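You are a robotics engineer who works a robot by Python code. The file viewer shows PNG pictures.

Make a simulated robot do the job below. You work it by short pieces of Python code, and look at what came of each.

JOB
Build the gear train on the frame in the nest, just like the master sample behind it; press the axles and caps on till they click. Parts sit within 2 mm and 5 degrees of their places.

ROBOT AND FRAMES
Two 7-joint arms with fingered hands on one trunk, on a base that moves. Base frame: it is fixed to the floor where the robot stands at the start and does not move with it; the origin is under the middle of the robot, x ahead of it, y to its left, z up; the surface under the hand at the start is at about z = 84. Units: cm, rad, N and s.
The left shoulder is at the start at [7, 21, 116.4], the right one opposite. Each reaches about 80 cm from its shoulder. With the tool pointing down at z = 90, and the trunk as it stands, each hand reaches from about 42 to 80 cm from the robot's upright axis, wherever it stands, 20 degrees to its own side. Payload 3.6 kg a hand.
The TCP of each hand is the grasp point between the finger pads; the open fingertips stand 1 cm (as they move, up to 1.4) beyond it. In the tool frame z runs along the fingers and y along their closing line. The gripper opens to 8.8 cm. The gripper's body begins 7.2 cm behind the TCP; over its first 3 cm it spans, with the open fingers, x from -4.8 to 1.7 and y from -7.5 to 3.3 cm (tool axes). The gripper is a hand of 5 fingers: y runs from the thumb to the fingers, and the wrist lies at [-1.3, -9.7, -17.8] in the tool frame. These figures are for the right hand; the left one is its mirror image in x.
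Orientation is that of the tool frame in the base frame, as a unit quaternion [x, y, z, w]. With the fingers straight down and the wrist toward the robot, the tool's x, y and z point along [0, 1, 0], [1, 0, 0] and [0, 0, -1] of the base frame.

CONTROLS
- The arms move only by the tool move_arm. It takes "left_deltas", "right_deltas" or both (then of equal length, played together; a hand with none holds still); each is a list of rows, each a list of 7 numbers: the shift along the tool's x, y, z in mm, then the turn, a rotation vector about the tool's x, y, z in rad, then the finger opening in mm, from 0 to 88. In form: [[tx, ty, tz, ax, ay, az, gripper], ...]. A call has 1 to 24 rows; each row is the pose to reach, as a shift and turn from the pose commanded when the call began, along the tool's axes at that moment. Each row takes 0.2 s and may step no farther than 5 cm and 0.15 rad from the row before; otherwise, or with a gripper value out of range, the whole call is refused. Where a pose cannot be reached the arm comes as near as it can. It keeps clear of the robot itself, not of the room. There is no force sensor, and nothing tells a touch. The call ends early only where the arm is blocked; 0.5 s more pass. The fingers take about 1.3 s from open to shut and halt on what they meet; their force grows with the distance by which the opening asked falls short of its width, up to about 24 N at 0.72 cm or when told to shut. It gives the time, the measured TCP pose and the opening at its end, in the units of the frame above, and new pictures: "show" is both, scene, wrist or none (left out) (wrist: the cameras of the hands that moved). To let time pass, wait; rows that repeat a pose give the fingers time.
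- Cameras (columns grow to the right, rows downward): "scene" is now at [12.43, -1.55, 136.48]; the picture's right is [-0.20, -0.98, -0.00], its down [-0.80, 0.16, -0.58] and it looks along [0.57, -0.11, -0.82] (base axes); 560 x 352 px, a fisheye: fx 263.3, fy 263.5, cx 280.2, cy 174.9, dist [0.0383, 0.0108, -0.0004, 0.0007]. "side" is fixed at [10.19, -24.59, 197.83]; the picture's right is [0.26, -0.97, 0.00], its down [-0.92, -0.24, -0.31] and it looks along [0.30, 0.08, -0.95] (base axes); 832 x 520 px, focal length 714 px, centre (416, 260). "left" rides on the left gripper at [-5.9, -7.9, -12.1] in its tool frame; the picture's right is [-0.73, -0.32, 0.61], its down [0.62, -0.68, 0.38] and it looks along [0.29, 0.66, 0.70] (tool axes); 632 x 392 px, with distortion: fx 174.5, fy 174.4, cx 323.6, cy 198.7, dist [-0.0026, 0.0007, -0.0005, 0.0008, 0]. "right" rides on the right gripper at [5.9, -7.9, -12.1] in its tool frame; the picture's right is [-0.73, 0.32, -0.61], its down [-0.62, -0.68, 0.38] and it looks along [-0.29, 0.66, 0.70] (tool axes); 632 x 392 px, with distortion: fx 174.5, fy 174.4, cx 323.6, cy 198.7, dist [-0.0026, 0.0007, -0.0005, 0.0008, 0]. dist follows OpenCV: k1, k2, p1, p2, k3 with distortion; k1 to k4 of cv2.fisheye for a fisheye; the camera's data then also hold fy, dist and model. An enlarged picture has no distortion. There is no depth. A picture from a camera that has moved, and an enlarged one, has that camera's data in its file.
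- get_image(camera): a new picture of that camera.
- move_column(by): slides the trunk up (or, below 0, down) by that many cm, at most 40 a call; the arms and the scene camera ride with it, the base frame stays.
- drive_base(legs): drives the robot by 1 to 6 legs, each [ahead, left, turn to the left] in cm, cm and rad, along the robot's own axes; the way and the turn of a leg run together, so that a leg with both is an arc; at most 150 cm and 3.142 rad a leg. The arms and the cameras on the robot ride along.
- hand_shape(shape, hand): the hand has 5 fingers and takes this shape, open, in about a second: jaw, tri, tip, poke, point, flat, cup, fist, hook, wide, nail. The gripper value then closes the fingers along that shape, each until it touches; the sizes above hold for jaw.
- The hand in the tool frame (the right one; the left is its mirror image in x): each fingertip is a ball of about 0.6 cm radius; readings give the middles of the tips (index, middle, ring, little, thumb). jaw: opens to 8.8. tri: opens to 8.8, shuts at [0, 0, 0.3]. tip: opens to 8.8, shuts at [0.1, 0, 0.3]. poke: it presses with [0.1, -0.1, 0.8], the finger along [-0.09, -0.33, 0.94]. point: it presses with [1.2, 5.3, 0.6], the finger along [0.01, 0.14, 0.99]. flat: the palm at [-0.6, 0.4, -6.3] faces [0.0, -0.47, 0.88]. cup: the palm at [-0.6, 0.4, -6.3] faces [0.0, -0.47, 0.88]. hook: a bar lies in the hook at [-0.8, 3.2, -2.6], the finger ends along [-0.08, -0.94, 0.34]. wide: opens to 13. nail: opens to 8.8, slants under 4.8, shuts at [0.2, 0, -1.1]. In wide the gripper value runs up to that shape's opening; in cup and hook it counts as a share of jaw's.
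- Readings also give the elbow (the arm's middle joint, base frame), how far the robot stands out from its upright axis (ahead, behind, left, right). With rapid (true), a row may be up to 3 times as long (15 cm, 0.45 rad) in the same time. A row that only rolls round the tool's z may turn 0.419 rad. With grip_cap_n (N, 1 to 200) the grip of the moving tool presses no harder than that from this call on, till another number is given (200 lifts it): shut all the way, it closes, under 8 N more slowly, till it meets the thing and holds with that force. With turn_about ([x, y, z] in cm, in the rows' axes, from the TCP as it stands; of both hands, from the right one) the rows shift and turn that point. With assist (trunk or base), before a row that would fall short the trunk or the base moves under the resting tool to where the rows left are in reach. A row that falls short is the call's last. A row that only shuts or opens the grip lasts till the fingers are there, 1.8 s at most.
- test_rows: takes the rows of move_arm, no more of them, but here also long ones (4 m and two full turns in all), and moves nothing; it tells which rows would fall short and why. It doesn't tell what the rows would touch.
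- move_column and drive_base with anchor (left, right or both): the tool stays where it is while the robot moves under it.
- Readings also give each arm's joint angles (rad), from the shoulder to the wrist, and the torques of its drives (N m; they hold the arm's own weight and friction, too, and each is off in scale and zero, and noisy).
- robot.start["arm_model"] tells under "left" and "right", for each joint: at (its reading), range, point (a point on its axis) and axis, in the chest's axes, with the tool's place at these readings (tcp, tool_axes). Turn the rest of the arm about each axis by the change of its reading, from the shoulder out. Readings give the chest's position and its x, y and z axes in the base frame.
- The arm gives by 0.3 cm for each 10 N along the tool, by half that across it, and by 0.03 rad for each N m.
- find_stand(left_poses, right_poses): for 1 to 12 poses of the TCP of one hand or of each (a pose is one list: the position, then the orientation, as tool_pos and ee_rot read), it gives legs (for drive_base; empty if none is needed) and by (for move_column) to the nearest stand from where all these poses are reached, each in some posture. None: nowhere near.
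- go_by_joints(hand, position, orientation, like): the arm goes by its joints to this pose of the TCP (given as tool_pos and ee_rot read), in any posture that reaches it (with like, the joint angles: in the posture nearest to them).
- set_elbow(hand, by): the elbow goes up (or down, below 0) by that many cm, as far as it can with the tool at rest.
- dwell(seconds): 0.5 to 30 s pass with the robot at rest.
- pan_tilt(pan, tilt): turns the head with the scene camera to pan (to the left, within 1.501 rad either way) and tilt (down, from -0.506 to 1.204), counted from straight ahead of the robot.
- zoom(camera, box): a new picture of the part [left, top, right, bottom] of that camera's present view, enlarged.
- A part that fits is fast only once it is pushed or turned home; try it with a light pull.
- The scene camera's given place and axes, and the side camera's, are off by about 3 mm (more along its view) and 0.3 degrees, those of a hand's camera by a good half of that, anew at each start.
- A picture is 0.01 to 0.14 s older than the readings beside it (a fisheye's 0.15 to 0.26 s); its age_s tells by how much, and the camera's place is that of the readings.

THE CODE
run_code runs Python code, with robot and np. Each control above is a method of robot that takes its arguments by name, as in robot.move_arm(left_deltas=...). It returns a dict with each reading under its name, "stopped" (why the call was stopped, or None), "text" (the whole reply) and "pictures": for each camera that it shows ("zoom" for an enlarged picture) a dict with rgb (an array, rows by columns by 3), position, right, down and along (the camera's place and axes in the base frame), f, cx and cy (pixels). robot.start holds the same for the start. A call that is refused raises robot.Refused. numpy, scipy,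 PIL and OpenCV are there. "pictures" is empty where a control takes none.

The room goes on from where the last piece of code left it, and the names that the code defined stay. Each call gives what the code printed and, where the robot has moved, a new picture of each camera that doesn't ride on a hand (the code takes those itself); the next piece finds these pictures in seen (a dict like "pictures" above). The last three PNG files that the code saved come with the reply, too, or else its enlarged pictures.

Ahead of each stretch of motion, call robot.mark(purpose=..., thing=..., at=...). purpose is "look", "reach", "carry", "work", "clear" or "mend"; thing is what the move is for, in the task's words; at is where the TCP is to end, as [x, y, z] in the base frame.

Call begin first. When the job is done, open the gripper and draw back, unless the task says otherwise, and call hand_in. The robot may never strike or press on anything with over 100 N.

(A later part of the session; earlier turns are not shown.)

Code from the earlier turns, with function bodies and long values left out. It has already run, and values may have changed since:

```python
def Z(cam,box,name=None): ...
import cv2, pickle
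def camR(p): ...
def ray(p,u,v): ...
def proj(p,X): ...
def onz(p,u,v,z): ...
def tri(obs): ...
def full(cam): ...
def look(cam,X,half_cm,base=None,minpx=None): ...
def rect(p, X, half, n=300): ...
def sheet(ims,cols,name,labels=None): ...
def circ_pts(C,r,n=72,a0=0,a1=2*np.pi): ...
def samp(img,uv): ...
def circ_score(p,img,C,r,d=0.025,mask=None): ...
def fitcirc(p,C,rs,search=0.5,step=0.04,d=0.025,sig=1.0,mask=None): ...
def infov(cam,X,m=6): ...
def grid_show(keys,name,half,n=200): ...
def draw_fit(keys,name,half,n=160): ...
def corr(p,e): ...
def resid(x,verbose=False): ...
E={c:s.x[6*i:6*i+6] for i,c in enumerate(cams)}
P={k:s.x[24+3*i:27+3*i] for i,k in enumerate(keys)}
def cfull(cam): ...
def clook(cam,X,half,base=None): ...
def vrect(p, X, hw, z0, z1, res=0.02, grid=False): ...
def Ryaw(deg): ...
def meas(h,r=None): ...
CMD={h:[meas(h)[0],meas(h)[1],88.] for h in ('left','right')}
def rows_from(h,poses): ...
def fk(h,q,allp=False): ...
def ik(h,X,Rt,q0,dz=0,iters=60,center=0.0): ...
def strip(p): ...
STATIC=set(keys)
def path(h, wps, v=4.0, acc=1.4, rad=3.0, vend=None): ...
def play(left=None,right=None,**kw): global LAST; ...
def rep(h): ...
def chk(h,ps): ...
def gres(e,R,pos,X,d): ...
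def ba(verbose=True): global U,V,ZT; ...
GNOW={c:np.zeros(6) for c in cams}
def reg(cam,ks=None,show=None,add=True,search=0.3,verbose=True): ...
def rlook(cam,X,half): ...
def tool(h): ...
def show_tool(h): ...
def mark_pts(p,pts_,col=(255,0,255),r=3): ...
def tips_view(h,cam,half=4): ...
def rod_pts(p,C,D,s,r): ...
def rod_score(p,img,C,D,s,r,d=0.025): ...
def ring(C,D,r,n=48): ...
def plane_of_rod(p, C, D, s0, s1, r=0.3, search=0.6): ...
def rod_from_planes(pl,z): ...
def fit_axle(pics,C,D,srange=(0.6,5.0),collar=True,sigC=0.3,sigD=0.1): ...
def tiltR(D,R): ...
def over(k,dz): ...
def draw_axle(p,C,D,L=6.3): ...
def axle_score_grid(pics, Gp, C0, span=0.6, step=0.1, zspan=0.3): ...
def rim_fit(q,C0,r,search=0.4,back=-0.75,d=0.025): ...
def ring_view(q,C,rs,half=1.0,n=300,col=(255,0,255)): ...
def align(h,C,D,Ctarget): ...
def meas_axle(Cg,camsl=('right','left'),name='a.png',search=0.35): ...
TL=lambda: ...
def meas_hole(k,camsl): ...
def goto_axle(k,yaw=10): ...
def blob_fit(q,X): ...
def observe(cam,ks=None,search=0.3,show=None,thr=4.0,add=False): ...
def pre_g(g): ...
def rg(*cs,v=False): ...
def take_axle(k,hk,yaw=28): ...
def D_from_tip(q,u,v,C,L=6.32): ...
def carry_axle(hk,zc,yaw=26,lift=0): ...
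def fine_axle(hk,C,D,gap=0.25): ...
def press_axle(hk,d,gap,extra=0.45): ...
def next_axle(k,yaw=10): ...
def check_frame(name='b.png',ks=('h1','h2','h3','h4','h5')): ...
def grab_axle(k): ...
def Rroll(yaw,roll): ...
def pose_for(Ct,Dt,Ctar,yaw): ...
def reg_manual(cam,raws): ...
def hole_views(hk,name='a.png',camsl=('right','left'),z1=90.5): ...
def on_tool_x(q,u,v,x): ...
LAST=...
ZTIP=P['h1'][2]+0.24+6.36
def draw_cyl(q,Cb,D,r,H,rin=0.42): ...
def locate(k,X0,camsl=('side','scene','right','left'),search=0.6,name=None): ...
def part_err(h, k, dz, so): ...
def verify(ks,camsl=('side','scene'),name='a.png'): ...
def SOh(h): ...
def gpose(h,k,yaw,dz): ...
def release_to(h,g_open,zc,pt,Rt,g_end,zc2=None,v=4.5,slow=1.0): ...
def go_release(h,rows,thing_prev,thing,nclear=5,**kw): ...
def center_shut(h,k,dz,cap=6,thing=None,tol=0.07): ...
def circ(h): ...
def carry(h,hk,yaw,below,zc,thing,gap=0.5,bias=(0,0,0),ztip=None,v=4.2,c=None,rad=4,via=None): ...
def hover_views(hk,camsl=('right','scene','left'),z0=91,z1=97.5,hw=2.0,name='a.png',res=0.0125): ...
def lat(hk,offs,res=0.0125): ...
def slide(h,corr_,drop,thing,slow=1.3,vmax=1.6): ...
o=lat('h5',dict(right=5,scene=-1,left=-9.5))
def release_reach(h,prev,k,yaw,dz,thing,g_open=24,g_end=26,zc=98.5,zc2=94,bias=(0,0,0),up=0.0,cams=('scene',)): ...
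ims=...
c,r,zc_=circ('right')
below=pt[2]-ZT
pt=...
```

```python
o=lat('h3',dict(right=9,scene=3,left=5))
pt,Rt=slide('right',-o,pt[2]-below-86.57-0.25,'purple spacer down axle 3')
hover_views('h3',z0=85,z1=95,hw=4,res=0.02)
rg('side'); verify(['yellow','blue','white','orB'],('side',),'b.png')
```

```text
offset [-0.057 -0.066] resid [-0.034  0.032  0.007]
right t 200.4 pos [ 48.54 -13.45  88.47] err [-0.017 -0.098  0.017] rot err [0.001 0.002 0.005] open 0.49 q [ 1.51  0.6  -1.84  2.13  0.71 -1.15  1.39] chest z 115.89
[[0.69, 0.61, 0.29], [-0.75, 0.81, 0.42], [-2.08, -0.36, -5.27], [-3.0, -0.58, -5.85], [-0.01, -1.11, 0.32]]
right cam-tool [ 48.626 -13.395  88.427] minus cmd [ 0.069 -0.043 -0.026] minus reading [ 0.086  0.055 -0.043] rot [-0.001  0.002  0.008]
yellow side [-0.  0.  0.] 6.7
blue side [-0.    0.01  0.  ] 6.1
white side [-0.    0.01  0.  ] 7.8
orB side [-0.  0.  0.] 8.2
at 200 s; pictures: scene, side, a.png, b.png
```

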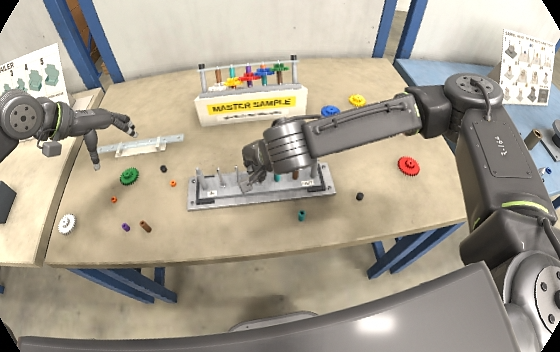

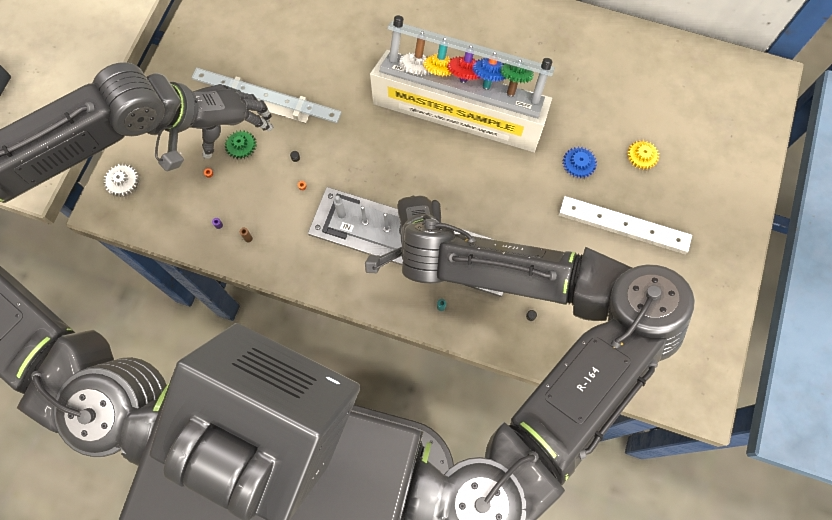

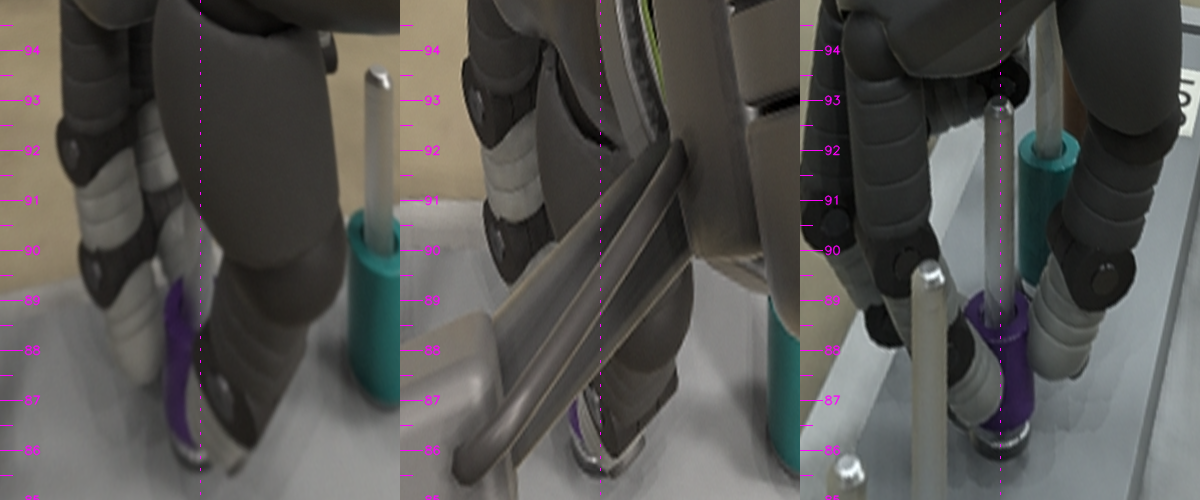

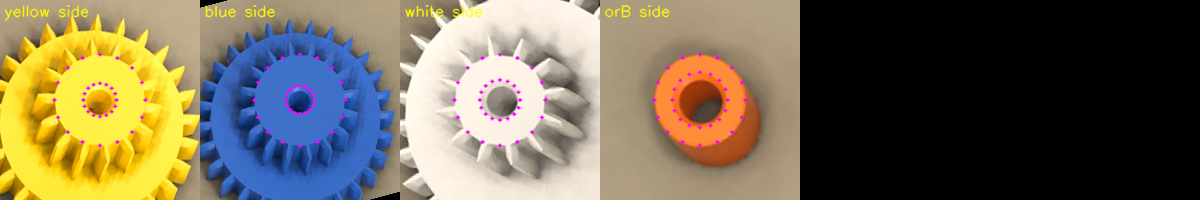

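```python
for yaw in (0,-10,-20):
    pt_,Rt_=gpose('right','yellow',yaw,0.35)
    rows=release_to('right',24,98.5,pt_,Rt_,44,zc2=94); print('yellow',yaw,len(rows),chk('right',rows))
for yaw in (-22,-28,-35):
    pt_,Rt_=gpose('left','orB',yaw,0.27)
    rows=path('left',[(pt_+[0,0,5],Rt_,26),(pt_,Rt_,26)]); 
    R2=Ryaw(yaw); t2=np.r_[P['h2'][:2],88.0]
    keep=list(CMD['left']); 
    rows2=rows+[(pt_+[0,0,12],Rt_,0),(t2+[0,0,9],R2,0),(t2,R2,0)]
    print('orB',yaw,len(rows),chk('left',rows2))
    pw,Rw=gpose('left','white',yaw,0.35)
    print('white',yaw,chk('left',[(pw+[0,0,10],Rw,40),(pw,Rw,40),(pw+[0,0,10],Rw,40),(np.r_[P['h1'][:2],97],R2,0),(np.r_[P['h1'][:2],88.2],R2,0)]))
```

```text
yellow 0 19 True
yellow -10 19 True
yellow -20 19 True
orB -22 8 True
white -22 True
orB -28 8 True
white -28 True
orB -35 8 True
white -35 True
at 200 s; pictures: scene, side
```

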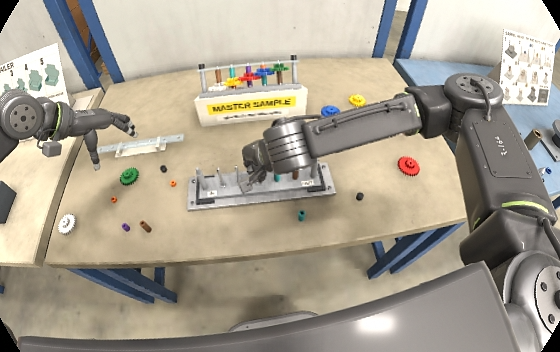

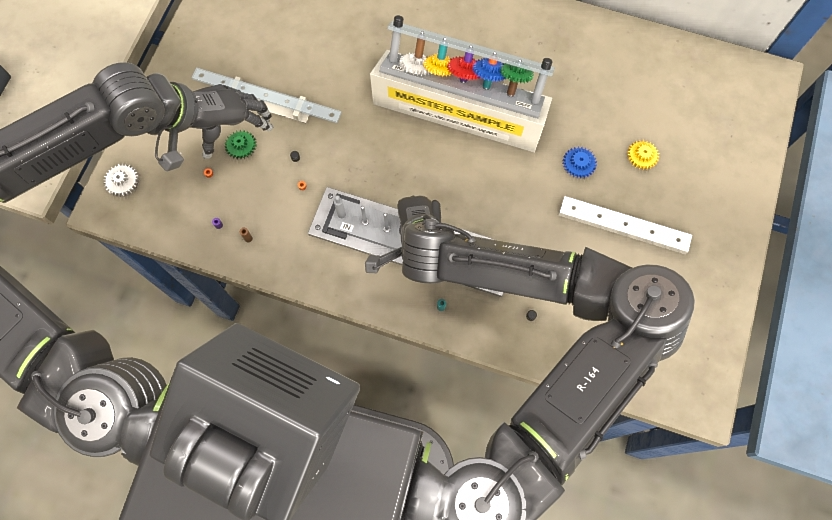

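```python
p,R,_=CMD['right']
robot.mark(purpose='clear',thing='purple spacer on axle 3',at=p.tolist())
play(right=[(p,R,24)])
pl,Rl=gpose('left','orB',-25,0.27)
robot.mark(purpose='reach',thing='orange spacer for axle 2',at=pl.tolist())
LAST=robot.hand_shape(shape='tri',hand='left'); CMD['left'][2]=88
pr,Rr=gpose('right','yellow',-10,0.35); pr=pr+[0.08,0.08,0.0]
rr=release_to('right',24,98.5,pr,Rr,44,zc2=93)[1:]
pl=pl+[0,0,0.45]
rl=path('left',[(pl+[0,0,4.5],Rl,27),(pl,Rl,27)],v=2.0,acc=0.7); rl+= [rl[-1]]
print(len(rr),len(rl))
rl=[tuple(CMD['left'])]*max(0,len(rr)-len(rl))+rl
robot.mark(purpose='reach',thing='yellow gear (right hand) and orange spacer (left hand)',at=pr.tolist())
if chk('right',rr) and chk('left',rl): play(left=rl,right=rr)
rg('scene','left','right','side')
show_tool('right'); show_tool('left')
print(part_err('right','yellow',0.35,SOh('right')),part_err('left','orB',0.27,SOh('left')))
print(LAST['left_fingertips'],LAST['right_fingertips'])
def small(i,H=400): return cv2.resize(i,(int(i.shape[1]*H/i.shape[0]),H),interpolation=cv2.INTER_AREA)
sheet([small(tips_view(h,c,3.5)) for h,c in (('right','right'),('right','scene'),('left','left'),('left','scene'))],2,'a.png')
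```

```text
right t 202.1 pos [ 48.57 -13.48  88.44] err [ 0.013 -0.128 -0.013] rot err [0.001 0.002 0.005] open 2.44 q [ 1.51  0.6  -1.84  2.13  0.71 -1.15  1.39] chest z 115.89
18 13
left t 207.8 pos [53.04  7.43 85.37] err [-0.136  0.15  -0.071] rot err [-0.003  0.001 -0.001] open 2.57 q [ 1.56  1.   -1.98  2.02  0.81 -0.72  0.96] chest z 115.89
right t 207.8 pos [ 74.21 -48.25  85.81] err [-0.057 -0.026 -0.009] rot err [-0.004  0.002  0.003] open 4.32 q [ 1.41  0.64 -1.72  0.74  1.41 -0.69  0.41] chest z 115.89
right cam-tool [ 74.204 -48.299  85.787] minus cmd [-0.063 -0.075 -0.032] minus reading [-0.006 -0.049 -0.023] rot [-0.004  0.004  0.004]
left cam-tool [52.959  7.503 85.469] minus cmd [-0.217  0.222  0.029] minus reading [-0.081  0.073  0.099] rot [-0.001  0.003 -0.003]
right yellow own-camera fit [0. 0. 0.] 6.0 part in tool [-0.057  0.034  0.238]
left orB own-camera fit [-0. -0.  0.] 7.1 part in tool [-0.057  0.343  0.748]
[-0.007 -0.016 -0.032] [-0.107  0.293  0.478]
[[-0.74, 1.92, 0.46], [0.69, 1.88, 0.41], [2.13, -0.6, -4.6], [3.03, -0.76, -5.17], [0.01, -1.99, 0.3]] [[0.64, 2.77, 0.33], [-0.72, 2.79, 0.27], [-2.11, -0.65, -4.6], [-3.14, -0.72, -5.25], [-0.08, -2.79, 0.33]]
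at 208 s; pictures: scene, side, a.png
```

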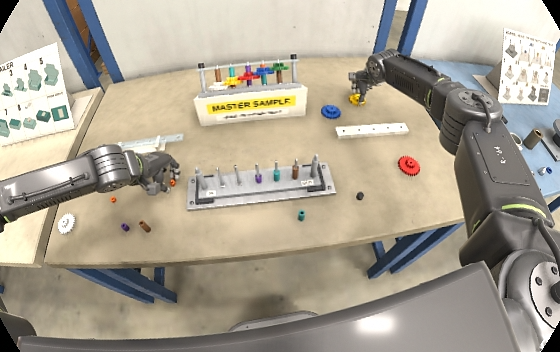

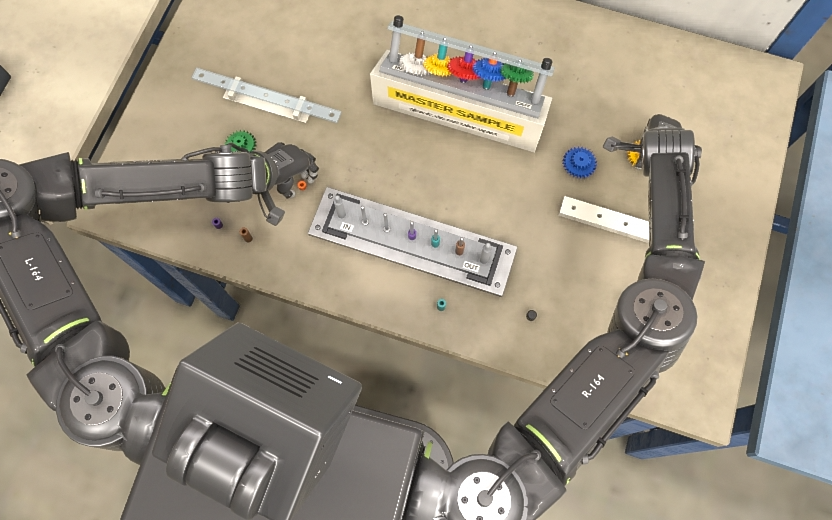

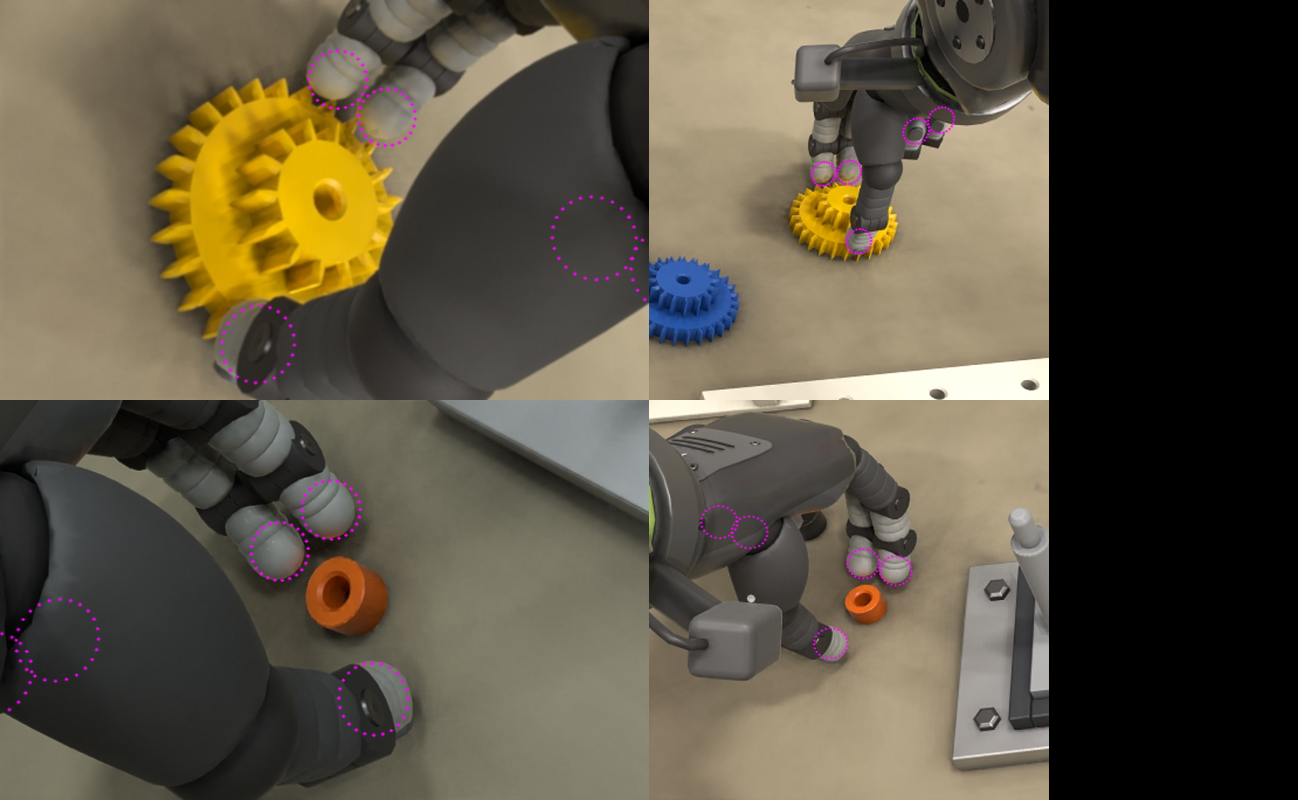

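```python
p,R,g=CMD['left']
pl=p+R@np.array([-0.107,0.293,0.42])
robot.mark(purpose='reach',thing='orange spacer (left hand) and yellow gear (right hand)',at=pl.tolist())
pr,Rr,gr=CMD['right']; pr=pr+[0,0,0.04]
play(left=[(pl,R,g),(pl,R,0)],right=[(pr,Rr,gr),(pr,Rr,0)],grip_cap_n=7)
STATIC.discard('yellow'); STATIC.discard('orB')
rg('scene','left','right','side')
for h in ('left','right'): show_tool(h); print(LAST[h+'_fingertips'],circ(h))
sheet([small(tips_view(h,c,3.0)) for h,c in (('right','right'),('right','scene'),('left','left'),('left','scene'))],2,'a.png')
```

```text
left t 209.5 pos [53.3   7.19 85.12] err [-0.096  0.131  0.099] rot err [-0.003  0.001 -0.001] open 0.63 q [ 1.55  0.98 -1.98  2.    0.8  -0.72  0.97] chest z 115.9
right t 209.5 pos [ 74.27 -48.35  85.95] err [ 0.003 -0.126  0.091] rot err [-0.004  0.002  0.003] open 2.23 q [ 1.41  0.64 -1.72  0.74  1.41 -0.7   0.41] chest z 115.9
left cam-tool [53.2    7.258 85.122] minus cmd [-0.197  0.199  0.101] minus reading [-0.1    0.068  0.002] rot [-0.     0.002 -0.003]
[[-0.79, 0.84, 0.35], [0.79, 0.78, 0.35], [2.07, -0.55, -5.01], [2.99, -0.72, -5.52], [-0.06, -1.08, 0.23]] (array([-0.03,  0.03]), np.float64(1.1107473365668274), np.float64(0.31))
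right cam-tool [ 74.184 -48.33   85.79 ] minus cmd [-0.083 -0.107 -0.069] minus reading [-0.086  0.02  -0.16 ] rot [-0.004  0.004  0.003]
[[0.7, 1.38, 0.31], [-0.76, 1.51, 0.42], [-2.1, -0.65, -4.93], [-2.93, -0.73, -5.31], [-0.01, -2.28, 0.3]] (array([-0.19 , -0.346]), np.float64(1.9420007149249805), np.float64(0.3433333333333333))
at 210 s; pictures: scene, side, a.png
```

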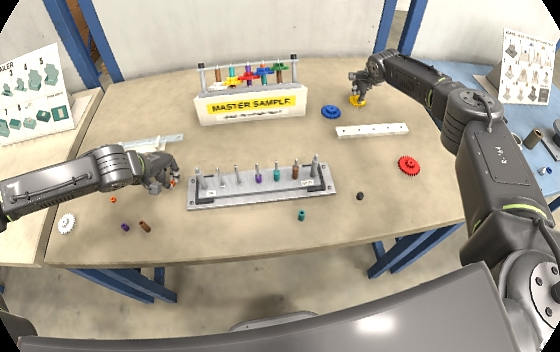

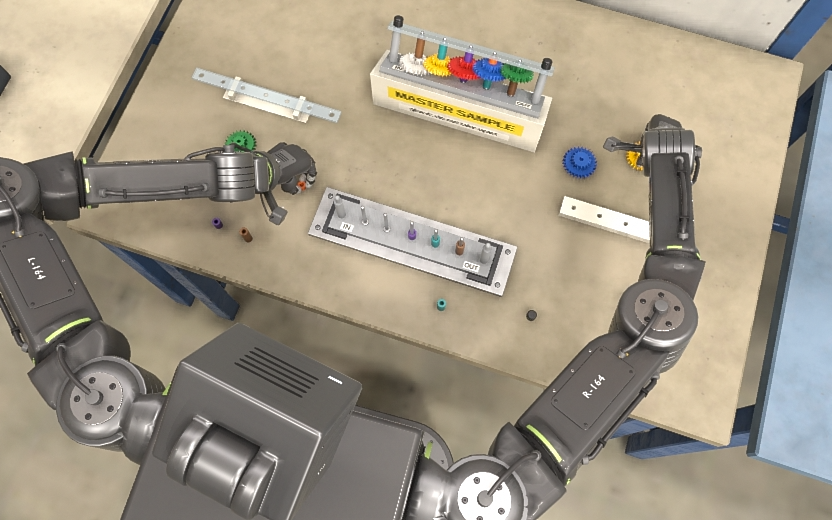

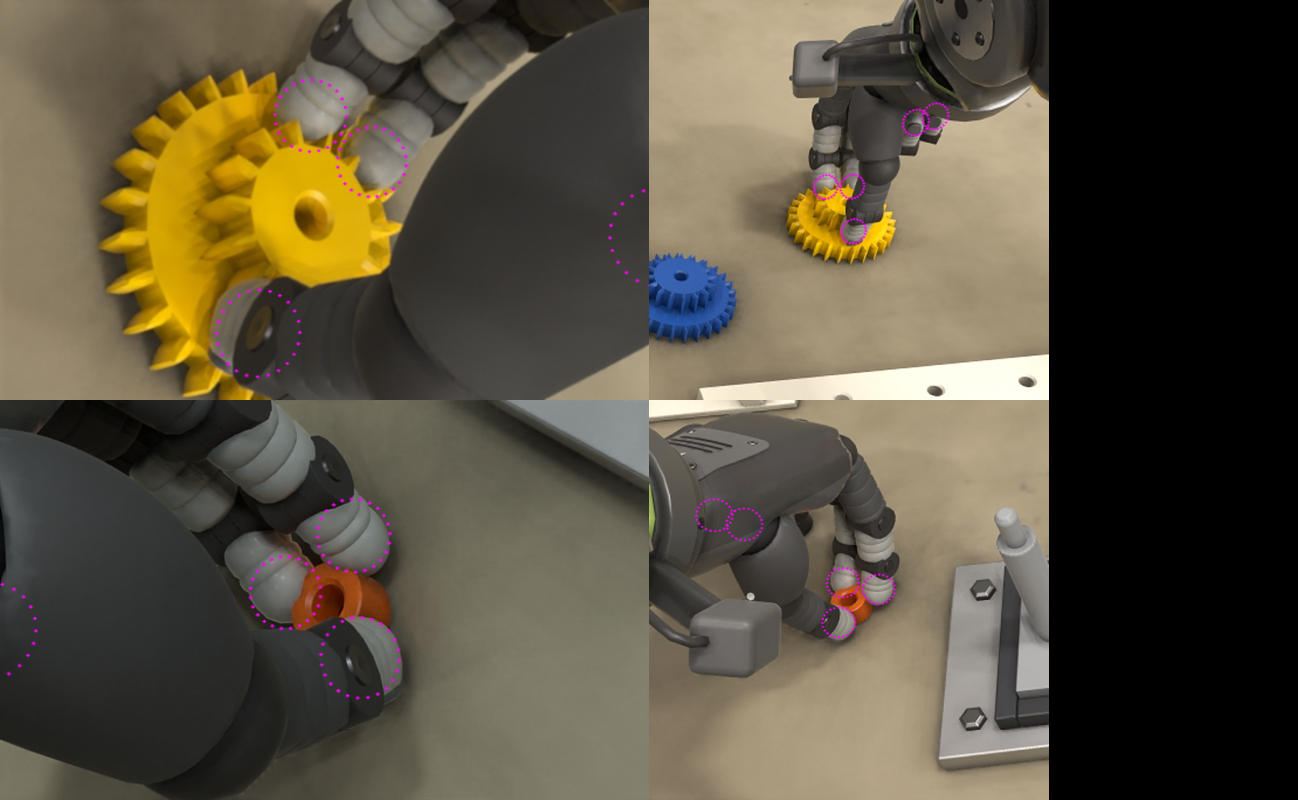

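```python
belowL=85.11-ZT; belowR=85.80-ZT
p,R,g=CMD['left']; c=circ('left')[0]
tl=np.r_[P['h2'][:2],ZTIP+0.5+belowL]-R@np.r_[c,0]+[0.17,-0.17,0]
rl=path('left',[(np.r_[p[:2],96.8],R,0),(np.r_[tl[:2],96.5],R,0),(tl,R,0)],v=3.2,acc=1.2,rad=2.0); rl+=[rl[-1]]
p,R,g=CMD['right']; tr=np.array([53,-27.5,97.5]); R2=Ryaw(28)
rr=path('right',[(p+[-1,0,8],R,0),(tr,R2,0)],v=3.8,acc=1.2,rad=5); rr+=[rr[-1]]
print(len(rl),len(rr)); print(np.array([r[0] for r in rl]).round(1))
robot.mark(purpose='carry',thing='orange spacer to axle 2 (left hand), yellow gear toward the frame (right hand)',at=tl.tolist())
if chk('right',rr) and chk('left',rl): play(left=rl,right=rr)
rg('scene','left','right')
for h in ('left','right'): show_tool(h); print(LAST[h+'_fingertips'],circ(h))
hover_views('h2',('left','scene','right'))
sheet([small(tips_view(h,c,3.5)) for h,c in (('right','right'),('right','scene'))],2,'b.png')
```

```text
13 14
[[53.4  7.1 85.7]
 [53.4  7.1 87.6]
 [53.4  7.1 90.5]
 [53.4  7.1 93.7]
 [53.2  6.3 96.5]
 [52.4  3.3 96.7]
 [51.5  0.2 96.7]
 [50.7 -2.8 96.6]
 [49.9 -5.8 96.6]
 [49.1 -8.6 96.5]
 [48.9 -9.3 95.1]
 [48.9 -9.3 94.4]
 [48.9 -9.3 94.4]]
left t 213.4 pos [48.78 -9.09 94.42] err [-0.148  0.215 -0.022] rot err [-0.003  0.001 -0.001] open 0.58 q [ 1.71  0.56 -1.84  2.15  0.91 -1.12  1.35] chest z 115.83
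right t 213.4 pos [ 53.11 -27.52  97.43] err [ 0.11 -0.02 -0.07] rot err [ 0.     0.004 -0.002] open 2.15 q [ 1.71  1.05 -1.75  2.1   1.2  -0.96  0.7 ] chest z 115.83
left cam-tool [48.752 -9.035 94.446] minus cmd [-0.175  0.27   0.003] minus reading [-0.028  0.055  0.026] rot [-0.001  0.002 -0.002]
[[-0.72, 0.77, 0.25], [0.67, 0.79, 0.31], [2.1, -0.46, -5.51], [3.12, -0.52, -5.9], [-0.12, -1.01, 0.22]] (array([-0.014,  0.017]), np.float64(1.0323020238079808), np.float64(0.26))
right cam-tool [ 52.957 -27.494  97.497] minus cmd [-0.043  0.006 -0.003] minus reading [-0.153  0.026  0.067] rot [-0.     0.004 -0.002]
[[0.75, 1.35, 0.32], [-0.8, 1.28, 0.28], [-2.12, -0.38, -5.45], [-3.13, -0.48, -5.96], [0.05, -2.14, 0.13]] (array([ 0.049, -0.325]), np.float64(1.8153920047342273), np.float64(0.24333333333333337))
at 213 s; pictures: scene, side, a.png, b.png
```

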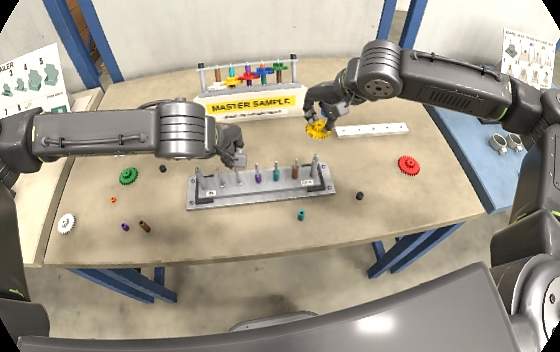

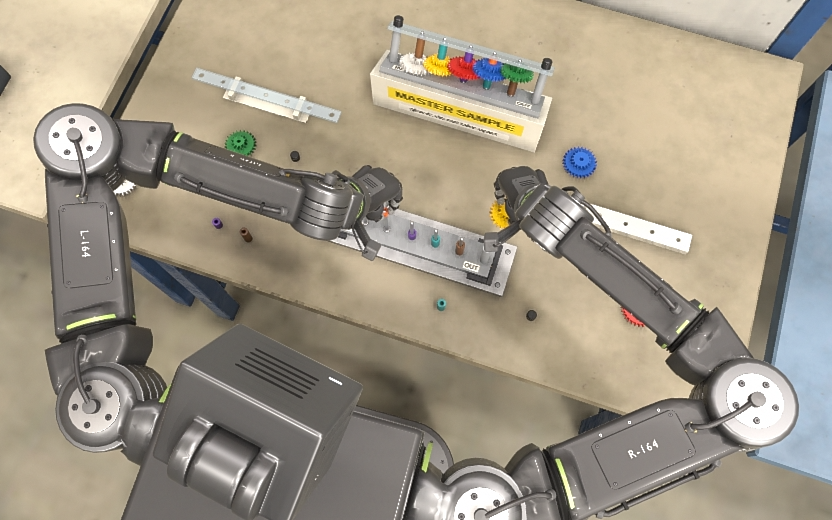

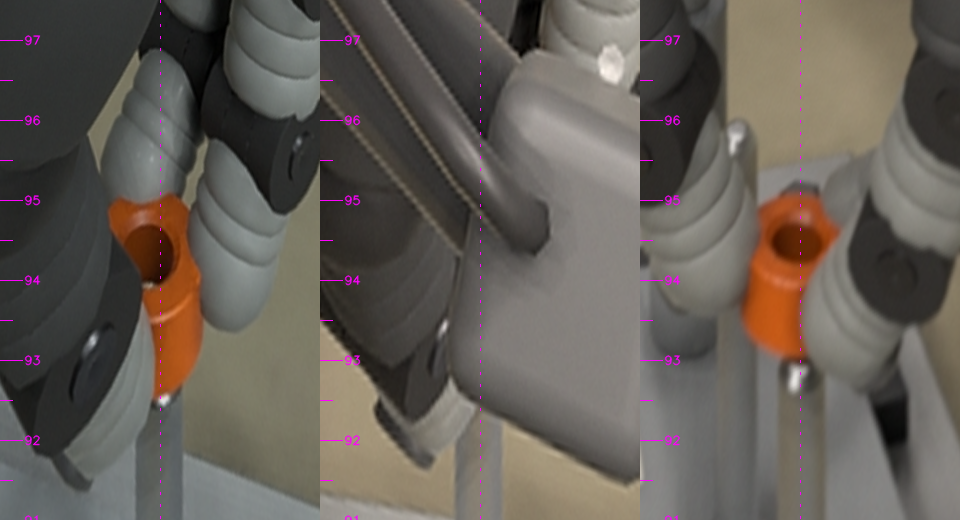

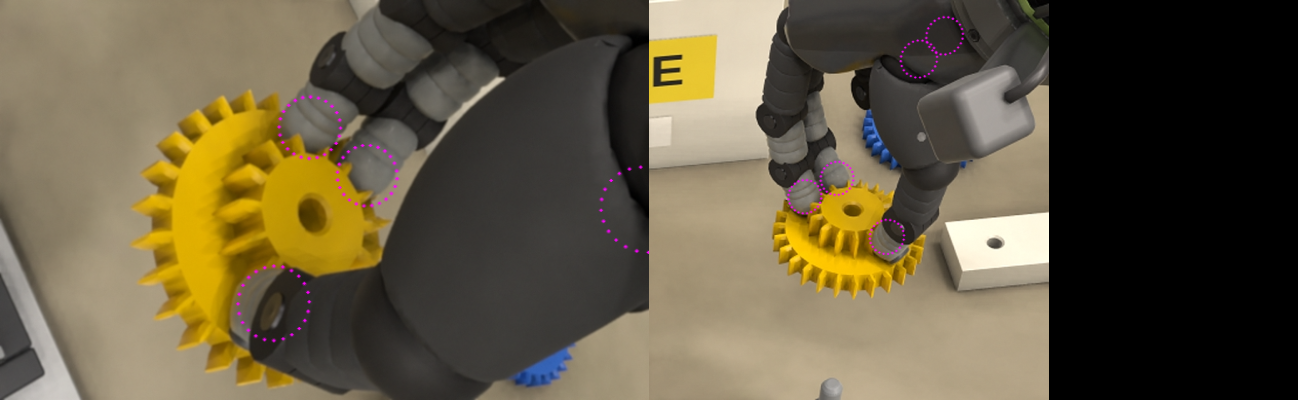

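```python
o=lat('h2',dict(left=-11,right=-4))
pt,Rt=slide('left',-o,94.446-88.15,'orange spacer down axle 2')
hover_views('h2',('left','scene','right'),z0=85,z1=95,hw=4,res=0.02)
```

```text
offset [-0.007  0.139] resid [-0. -0.]
left t 215.1 pos [48.79 -9.33 88.07] err [-0.145  0.114 -0.076] rot err [-0.003  0.001 -0.001] open 0.54 q [ 1.57  0.53 -1.92  2.09  0.72 -1.08  1.42] chest z 116.02
[[-0.7, 0.73, 0.31], [0.67, 0.79, 0.31], [2.1, -0.46, -5.51], [3.12, -0.52, -5.9], [0.01, -1.13, 0.11]]
left cam-tool [48.726 -9.261 88.194] minus cmd [-0.209  0.183  0.048] minus reading [-0.064  0.069  0.124] rot [ 0.     0.001 -0.002]
at 215 s; pictures: scene, side, a.png
```

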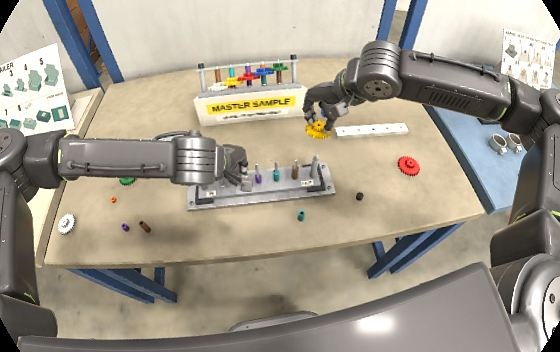

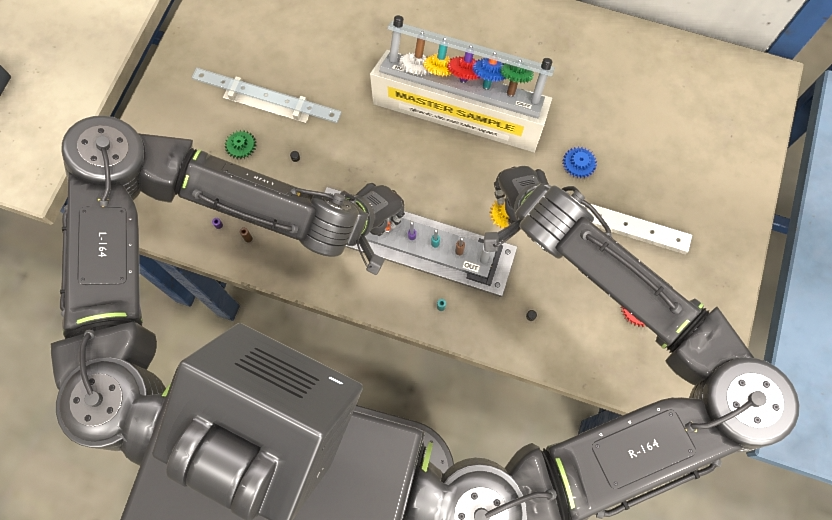

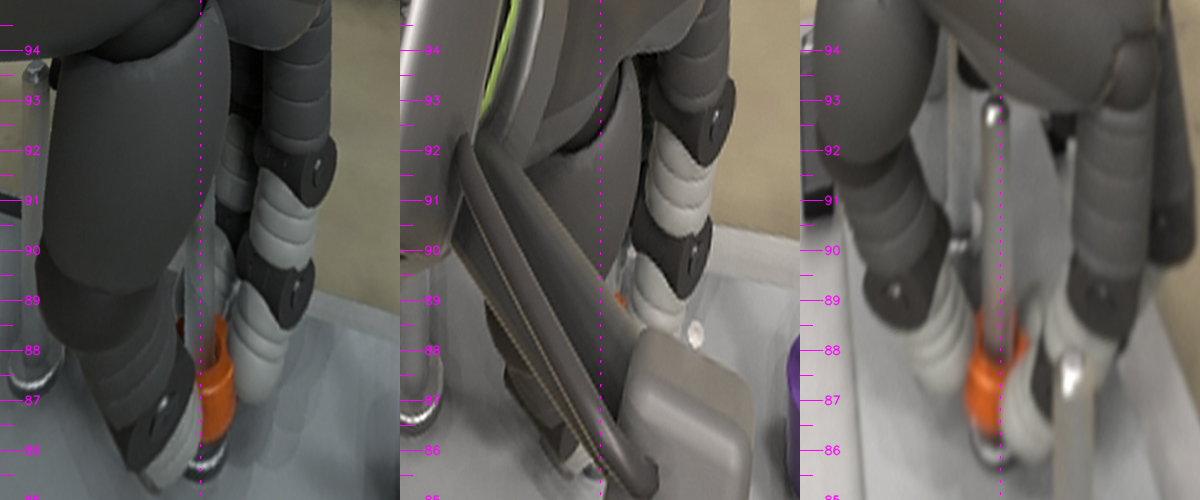

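```python
ims=release_reach('left','orange spacer on axle 2','white',-25,0.32,'white gear',g_open=22,g_end=42,bias=np.array([0.18,-0.18,0]),up=0.05)
sheet(ims,2,'a.png'); hover_views('h2',('right','scene'),85,94,3,'b.png',0.02)
print(LAST['left_fingertips'])
```

```text
left t 217.0 pos [48.78 -9.33 88.08] err [-0.155  0.114 -0.066] rot err [-0.003  0.001 -0.001] open 1.94 q [ 1.57  0.53 -1.92  2.09  0.72 -1.08  1.42] chest z 116.02
left t 221.1 pos [46.15 37.73 85.75] err [-0.183  0.207 -0.143] rot err [-0.003 -0.002 -0.001] open 4.05 q [ 1.72  1.64 -2.1   1.67  1.93 -0.63 -0.65] chest z 115.8
left cam-tool [46.214 37.859 85.899] minus cmd [-0.119  0.336  0.007] minus reading [0.064 0.129 0.149] rot [-0.003  0.001 -0.002]
left white own-camera fit [ 0. -0.  0.] 6.4 part in tool [-0.116  0.06   0.327]
[-0.166  0.01   0.057]
[[-0.75, 2.57, 0.44], [0.78, 2.58, 0.39], [2.02, -0.56, -4.78], [2.92, -0.71, -5.23], [0.08, -2.91, 0.38]]
at 221 s; pictures: scene, side, a.png, b.png
```

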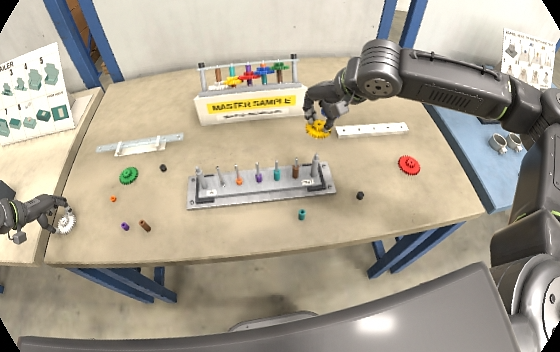

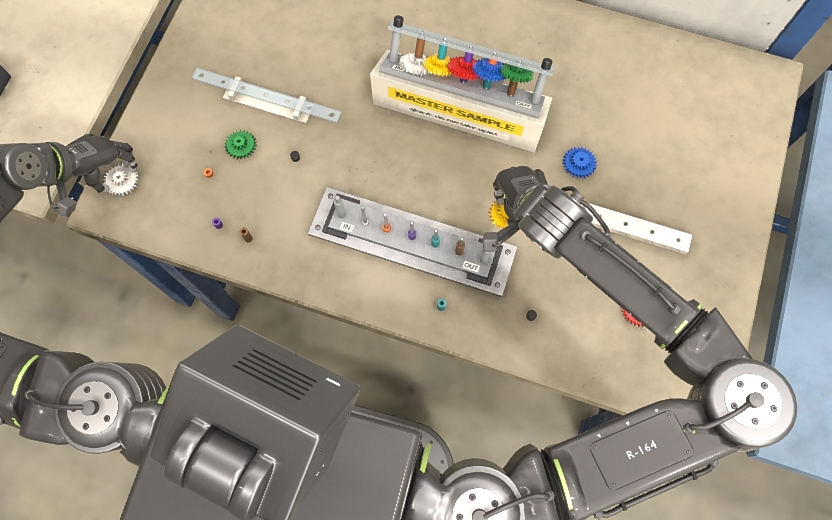

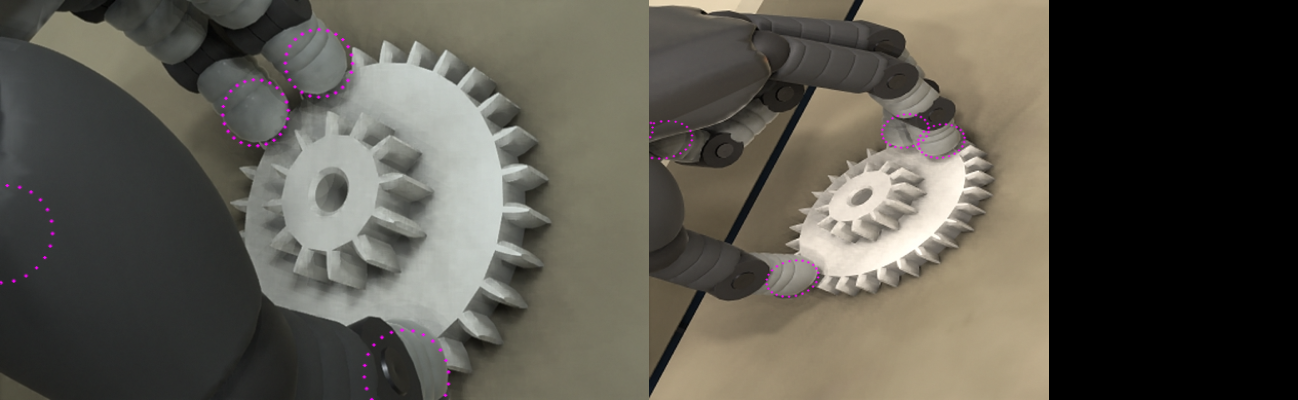

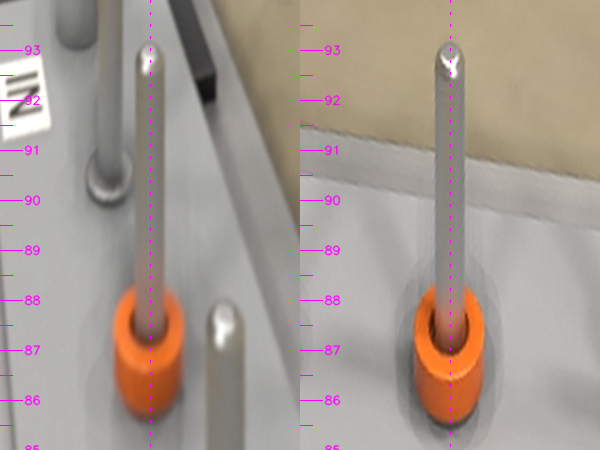

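```python
SO=[-0.0,0.0,0.27]
pt,Rt=center_shut('left','white',0.32,cap=7,thing='white gear',tol=0.1)
c,r,zc_=circ('left'); print(c,r)
belowL=pt[2]-ZT
if 1.4<r<2.1:
    pt,Rt=carry('left','h1',-30,belowL,97.3,'white gear to axle 1',bias=np.array([0.18,-0.22,0]),c=c*0.7,rad=2.5,v=4.0)
    hover_views('h1',('left','scene','right'),hw=3.4,z0=90,z1=98,res=0.015)
```

```text
left white own-camera fit [ 0. -0.  0.] 6.6 part in tool [-0.116  0.06   0.327]
left t 222.2 pos [46.21 37.66 85.77] err [-0.128  0.268 -0.123] rot err [-0.003 -0.002 -0.001] open 2.19 q [ 1.72  1.64 -2.09  1.68  1.92 -0.63 -0.65] chest z 115.79
[[-0.74, 1.32, 0.34], [0.71, 1.25, 0.35], [2.02, -0.56, -4.78], [2.92, -0.71, -5.23], [0.0, -2.53, 0.3]]
left cam-tool [46.202 37.671 85.942] minus cmd [-0.136  0.279  0.049] minus reading [-0.008  0.011  0.172] rot [-0.003  0.001 -0.002]
[-0.104 -0.554] 1.9788939734603423
left t 226.2 pos [49.33 -5.52 95.21] err [-0.236  0.214 -0.064] rot err [-0.004 -0.     0.002] open 1.26 q [ 1.74  0.71 -1.86  2.17  0.98 -1.01  1.16] chest z 115.71
[[-0.98, 0.78, 0.4], [0.9, 0.6, 0.33], [2.0, -0.34, -5.41], [3.07, -0.48, -5.85], [0.14, -2.17, 0.14]] (array([-0.163, -0.598]), np.float64(1.6014472388909997), np.float64(0.29))
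left cam-tool [49.379 -5.46  95.363] minus cmd [-0.187  0.274  0.089] minus reading [0.049 0.06  0.153] rot [-0.001 -0.001 -0.001]
at 226 s; pictures: scene, side, a.png
```

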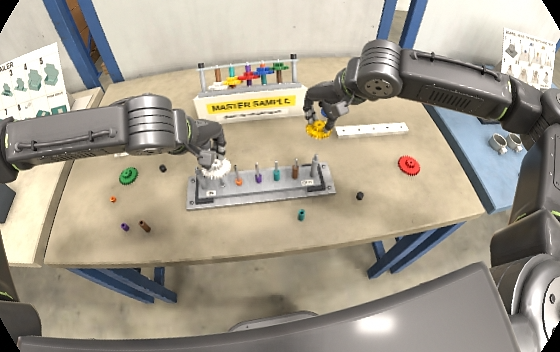

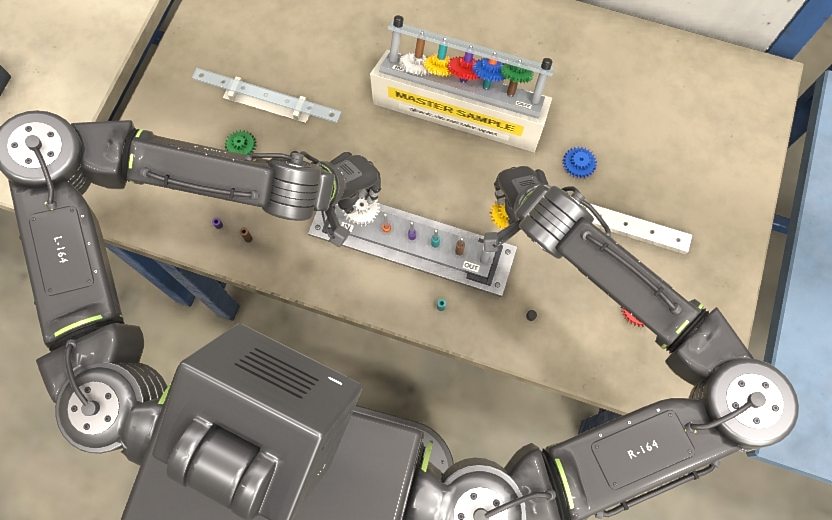

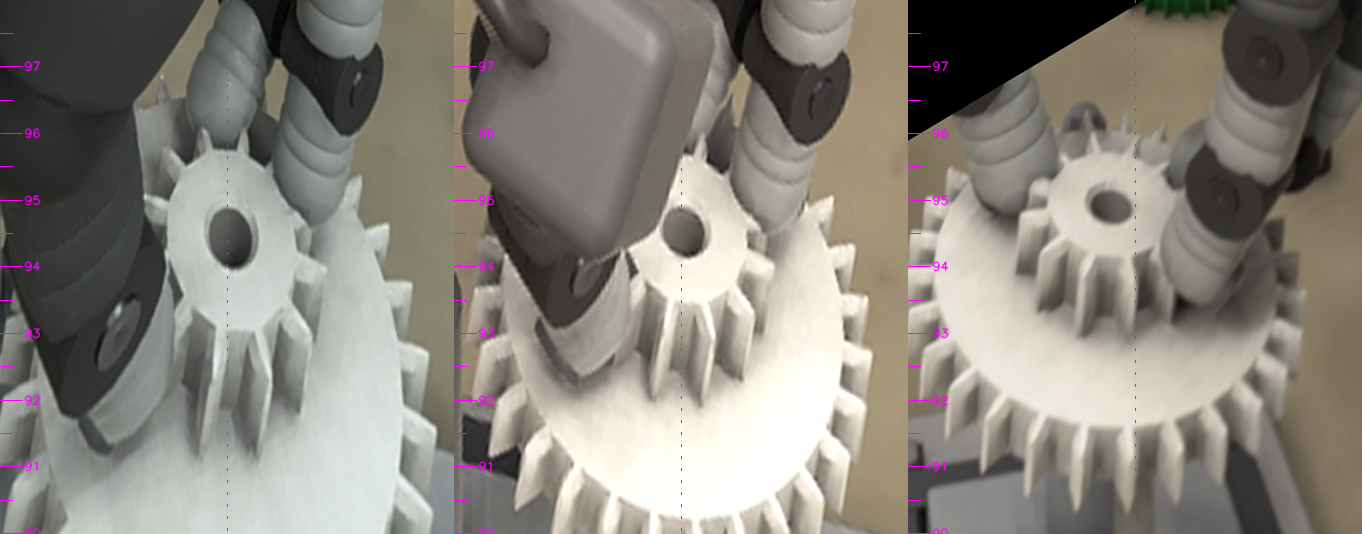

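```python
from scipy.ndimage import map_coordinates, gaussian_filter
from scipy.optimize import minimize
GT=dict(white=(28,12),yellow=(26,14),red=(30,12),blue=(28,16),green=(26,12))
def gaxes(D):
    a=np.array([1.,0,0]); a=a-D*(a@D); a/=np.linalg.norm(a); return a,np.cross(D,a)
def gear_rings(k): 
    zw,zp=GT[k]; return [(0.42,1.8,1.0),(zp*0.1-0.25,1.8,1.0),(zw*0.1-0.25,0.8,1.5)]
def samp(im,q,X):
    uv=proj(q,X)-0.5
    return np.stack([map_coordinates(im[...,c],[uv[...,1],uv[...,0]],order=1,mode='nearest') for c in range(3)],-1)
def gear_fit(k,Cb0,camsl,D0=(0,0,1),name='a.png',hw=0.8,free_tilt=True):
    qs=[rlook(cc,np.asarray(Cb0)+[0,0,1.0],4.2) for cc in camsl]
    t=np.linspace(0,2*np.pi,160,endpoint=False)
    def unpack(x):
        D=np.array([x[3],x[4],1.]); D/=np.linalg.norm(D); return x[:3]-D*1.3,D
    def score(x,ims,d):
        Cb,D=unpack(x); a,b=gaxes(D); e=np.cos(t)[:,None]*a+np.sin(t)[:,None]*b; s=0
        for q,im in zip(qs,ims):
            for r,h,w in gear_rings(k):
                h=hw if h==0.8 else h
                A=samp(im,q,Cb+D*h+e*(r-d)); B=samp(im,q,Cb+D*h+e*(r+d))
                g=(A-B).sum(1)/(A+B+30).sum(1)*(-1 if r<0.5 else 1)
                s+=w*np.clip(g,-0.03,0.10).mean()
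        return s
    D0=np.asarray(D0,float); x=np.r_[np.asarray(Cb0)+D0*1.3,D0[:2]/D0[2]]
    for sig,d,st in ((0.12,0.15,0.15),(0.06,0.08,0.07),(0.025,0.04,0.03)):
        ims=[]
        for q in qs:
            pxcm=q['f']/np.linalg.norm(q['position']-x[:3]); ims.append(gaussian_filter(q['rgb'].astype(float),(sig*pxcm,sig*pxcm,0)))
        sx=np.vstack([x,x+np.diag([st,st,st,st/2,st/2])])
        x=minimize(lambda x:-score(x,ims,d),x,method='Nelder-Mead',options=dict(initial_simplex=sx,xatol=0.003,fatol=1e-5,maxfev=500)).x
    Cb,D=unpack(x); print(k,'bottom',Cb,'axis',D,'tilt',np.degrees(np.arccos(D[2])).round(1),'score',round(score(x,ims,d),3))
    if name: sheet([gear_view(q,k,Cb,D) for q in qs],len(qs),name)
    return Cb,D,qs
def gear_view(q,k,Cb,D,ph=None,n=560,half=3.6,h=1.3):
    # view along the camera ray, fixed scale
    C=Cb+D*h; w=C-q['position']; w/=np.linalg.norm(w); a=np.cross(w,[0,0,1]); a/=np.linalg.norm(a); b=np.cross(w,a)
    s=(np.arange(n)-n/2+0.5)/n*2*half; G=C+s[None,:,None]*a+s[:,None,None]*b
    uv=(proj(q,G)-0.5).astype(np.float32); im=cv2.remap(q['rgb'],uv[...,0],uv[...,1],cv2.INTER_CUBIC)
    L=np.linalg.norm(C-q['position'])
    def px(X):
        d=X-q['position']; Y=q['position']+d*L/(d@w)-C; return (np.array([Y@a,Y@b])/(2*half)*n+n/2-0.5)
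    ga,gb=gaxes(D); col=(255,0,255) if k!='red' else (0,255,255)
    for r,hh,_ in gear_rings(k):
        for th in np.linspace(0,6.283,int(16+r*14),endpoint=False):
            u=px(Cb+D*hh+r*(np.cos(th)*ga+np.sin(th)*gb)); cv2.circle(im,(int(u[0]*16),int(u[1]*16)),18,col,-1,cv2.LINE_AA,4)
    if ph is not None:
        for z,hh,p0 in ((GT[k][0],0.8,ph[0]),(GT[k][1],1.8,ph[1])):
            if p0 is None: continue
            for i in range(z):
                th=np.radians(p0)+2*np.pi*i/z; e=np.cos(th)*ga+np.sin(th)*gb
                u0=px(Cb+D*hh+e*(z*0.1-0.25)); u1=px(Cb+D*hh+e*(z*0.1+0.1)); cv2.line(im,tuple((u0*16).astype(int)),tuple((u1*16).astype(int)),(0,255,0) if k!='green' else (255,255,0),1,cv2.LINE_AA,4)
    return im
c,r,_=circ('left')
Cb,D,qs=gear_fit('white',pt+Rt@np.r_[c,belowL],('left','scene','right'))
print(Cb-P['h1'], 'in tool',Rt.T@(Cb-pt),Rt.T@D)
```

```text
white bottom [48.541 -5.234 93.347] axis [ 0.038 -0.156  0.987] tilt 9.2 score 0.563
[-0.473  0.149  7.02 ] in tool [-0.223 -0.84   2.016] [-0.116  0.112 -0.987]
at 226 s; pictures: a.png
```

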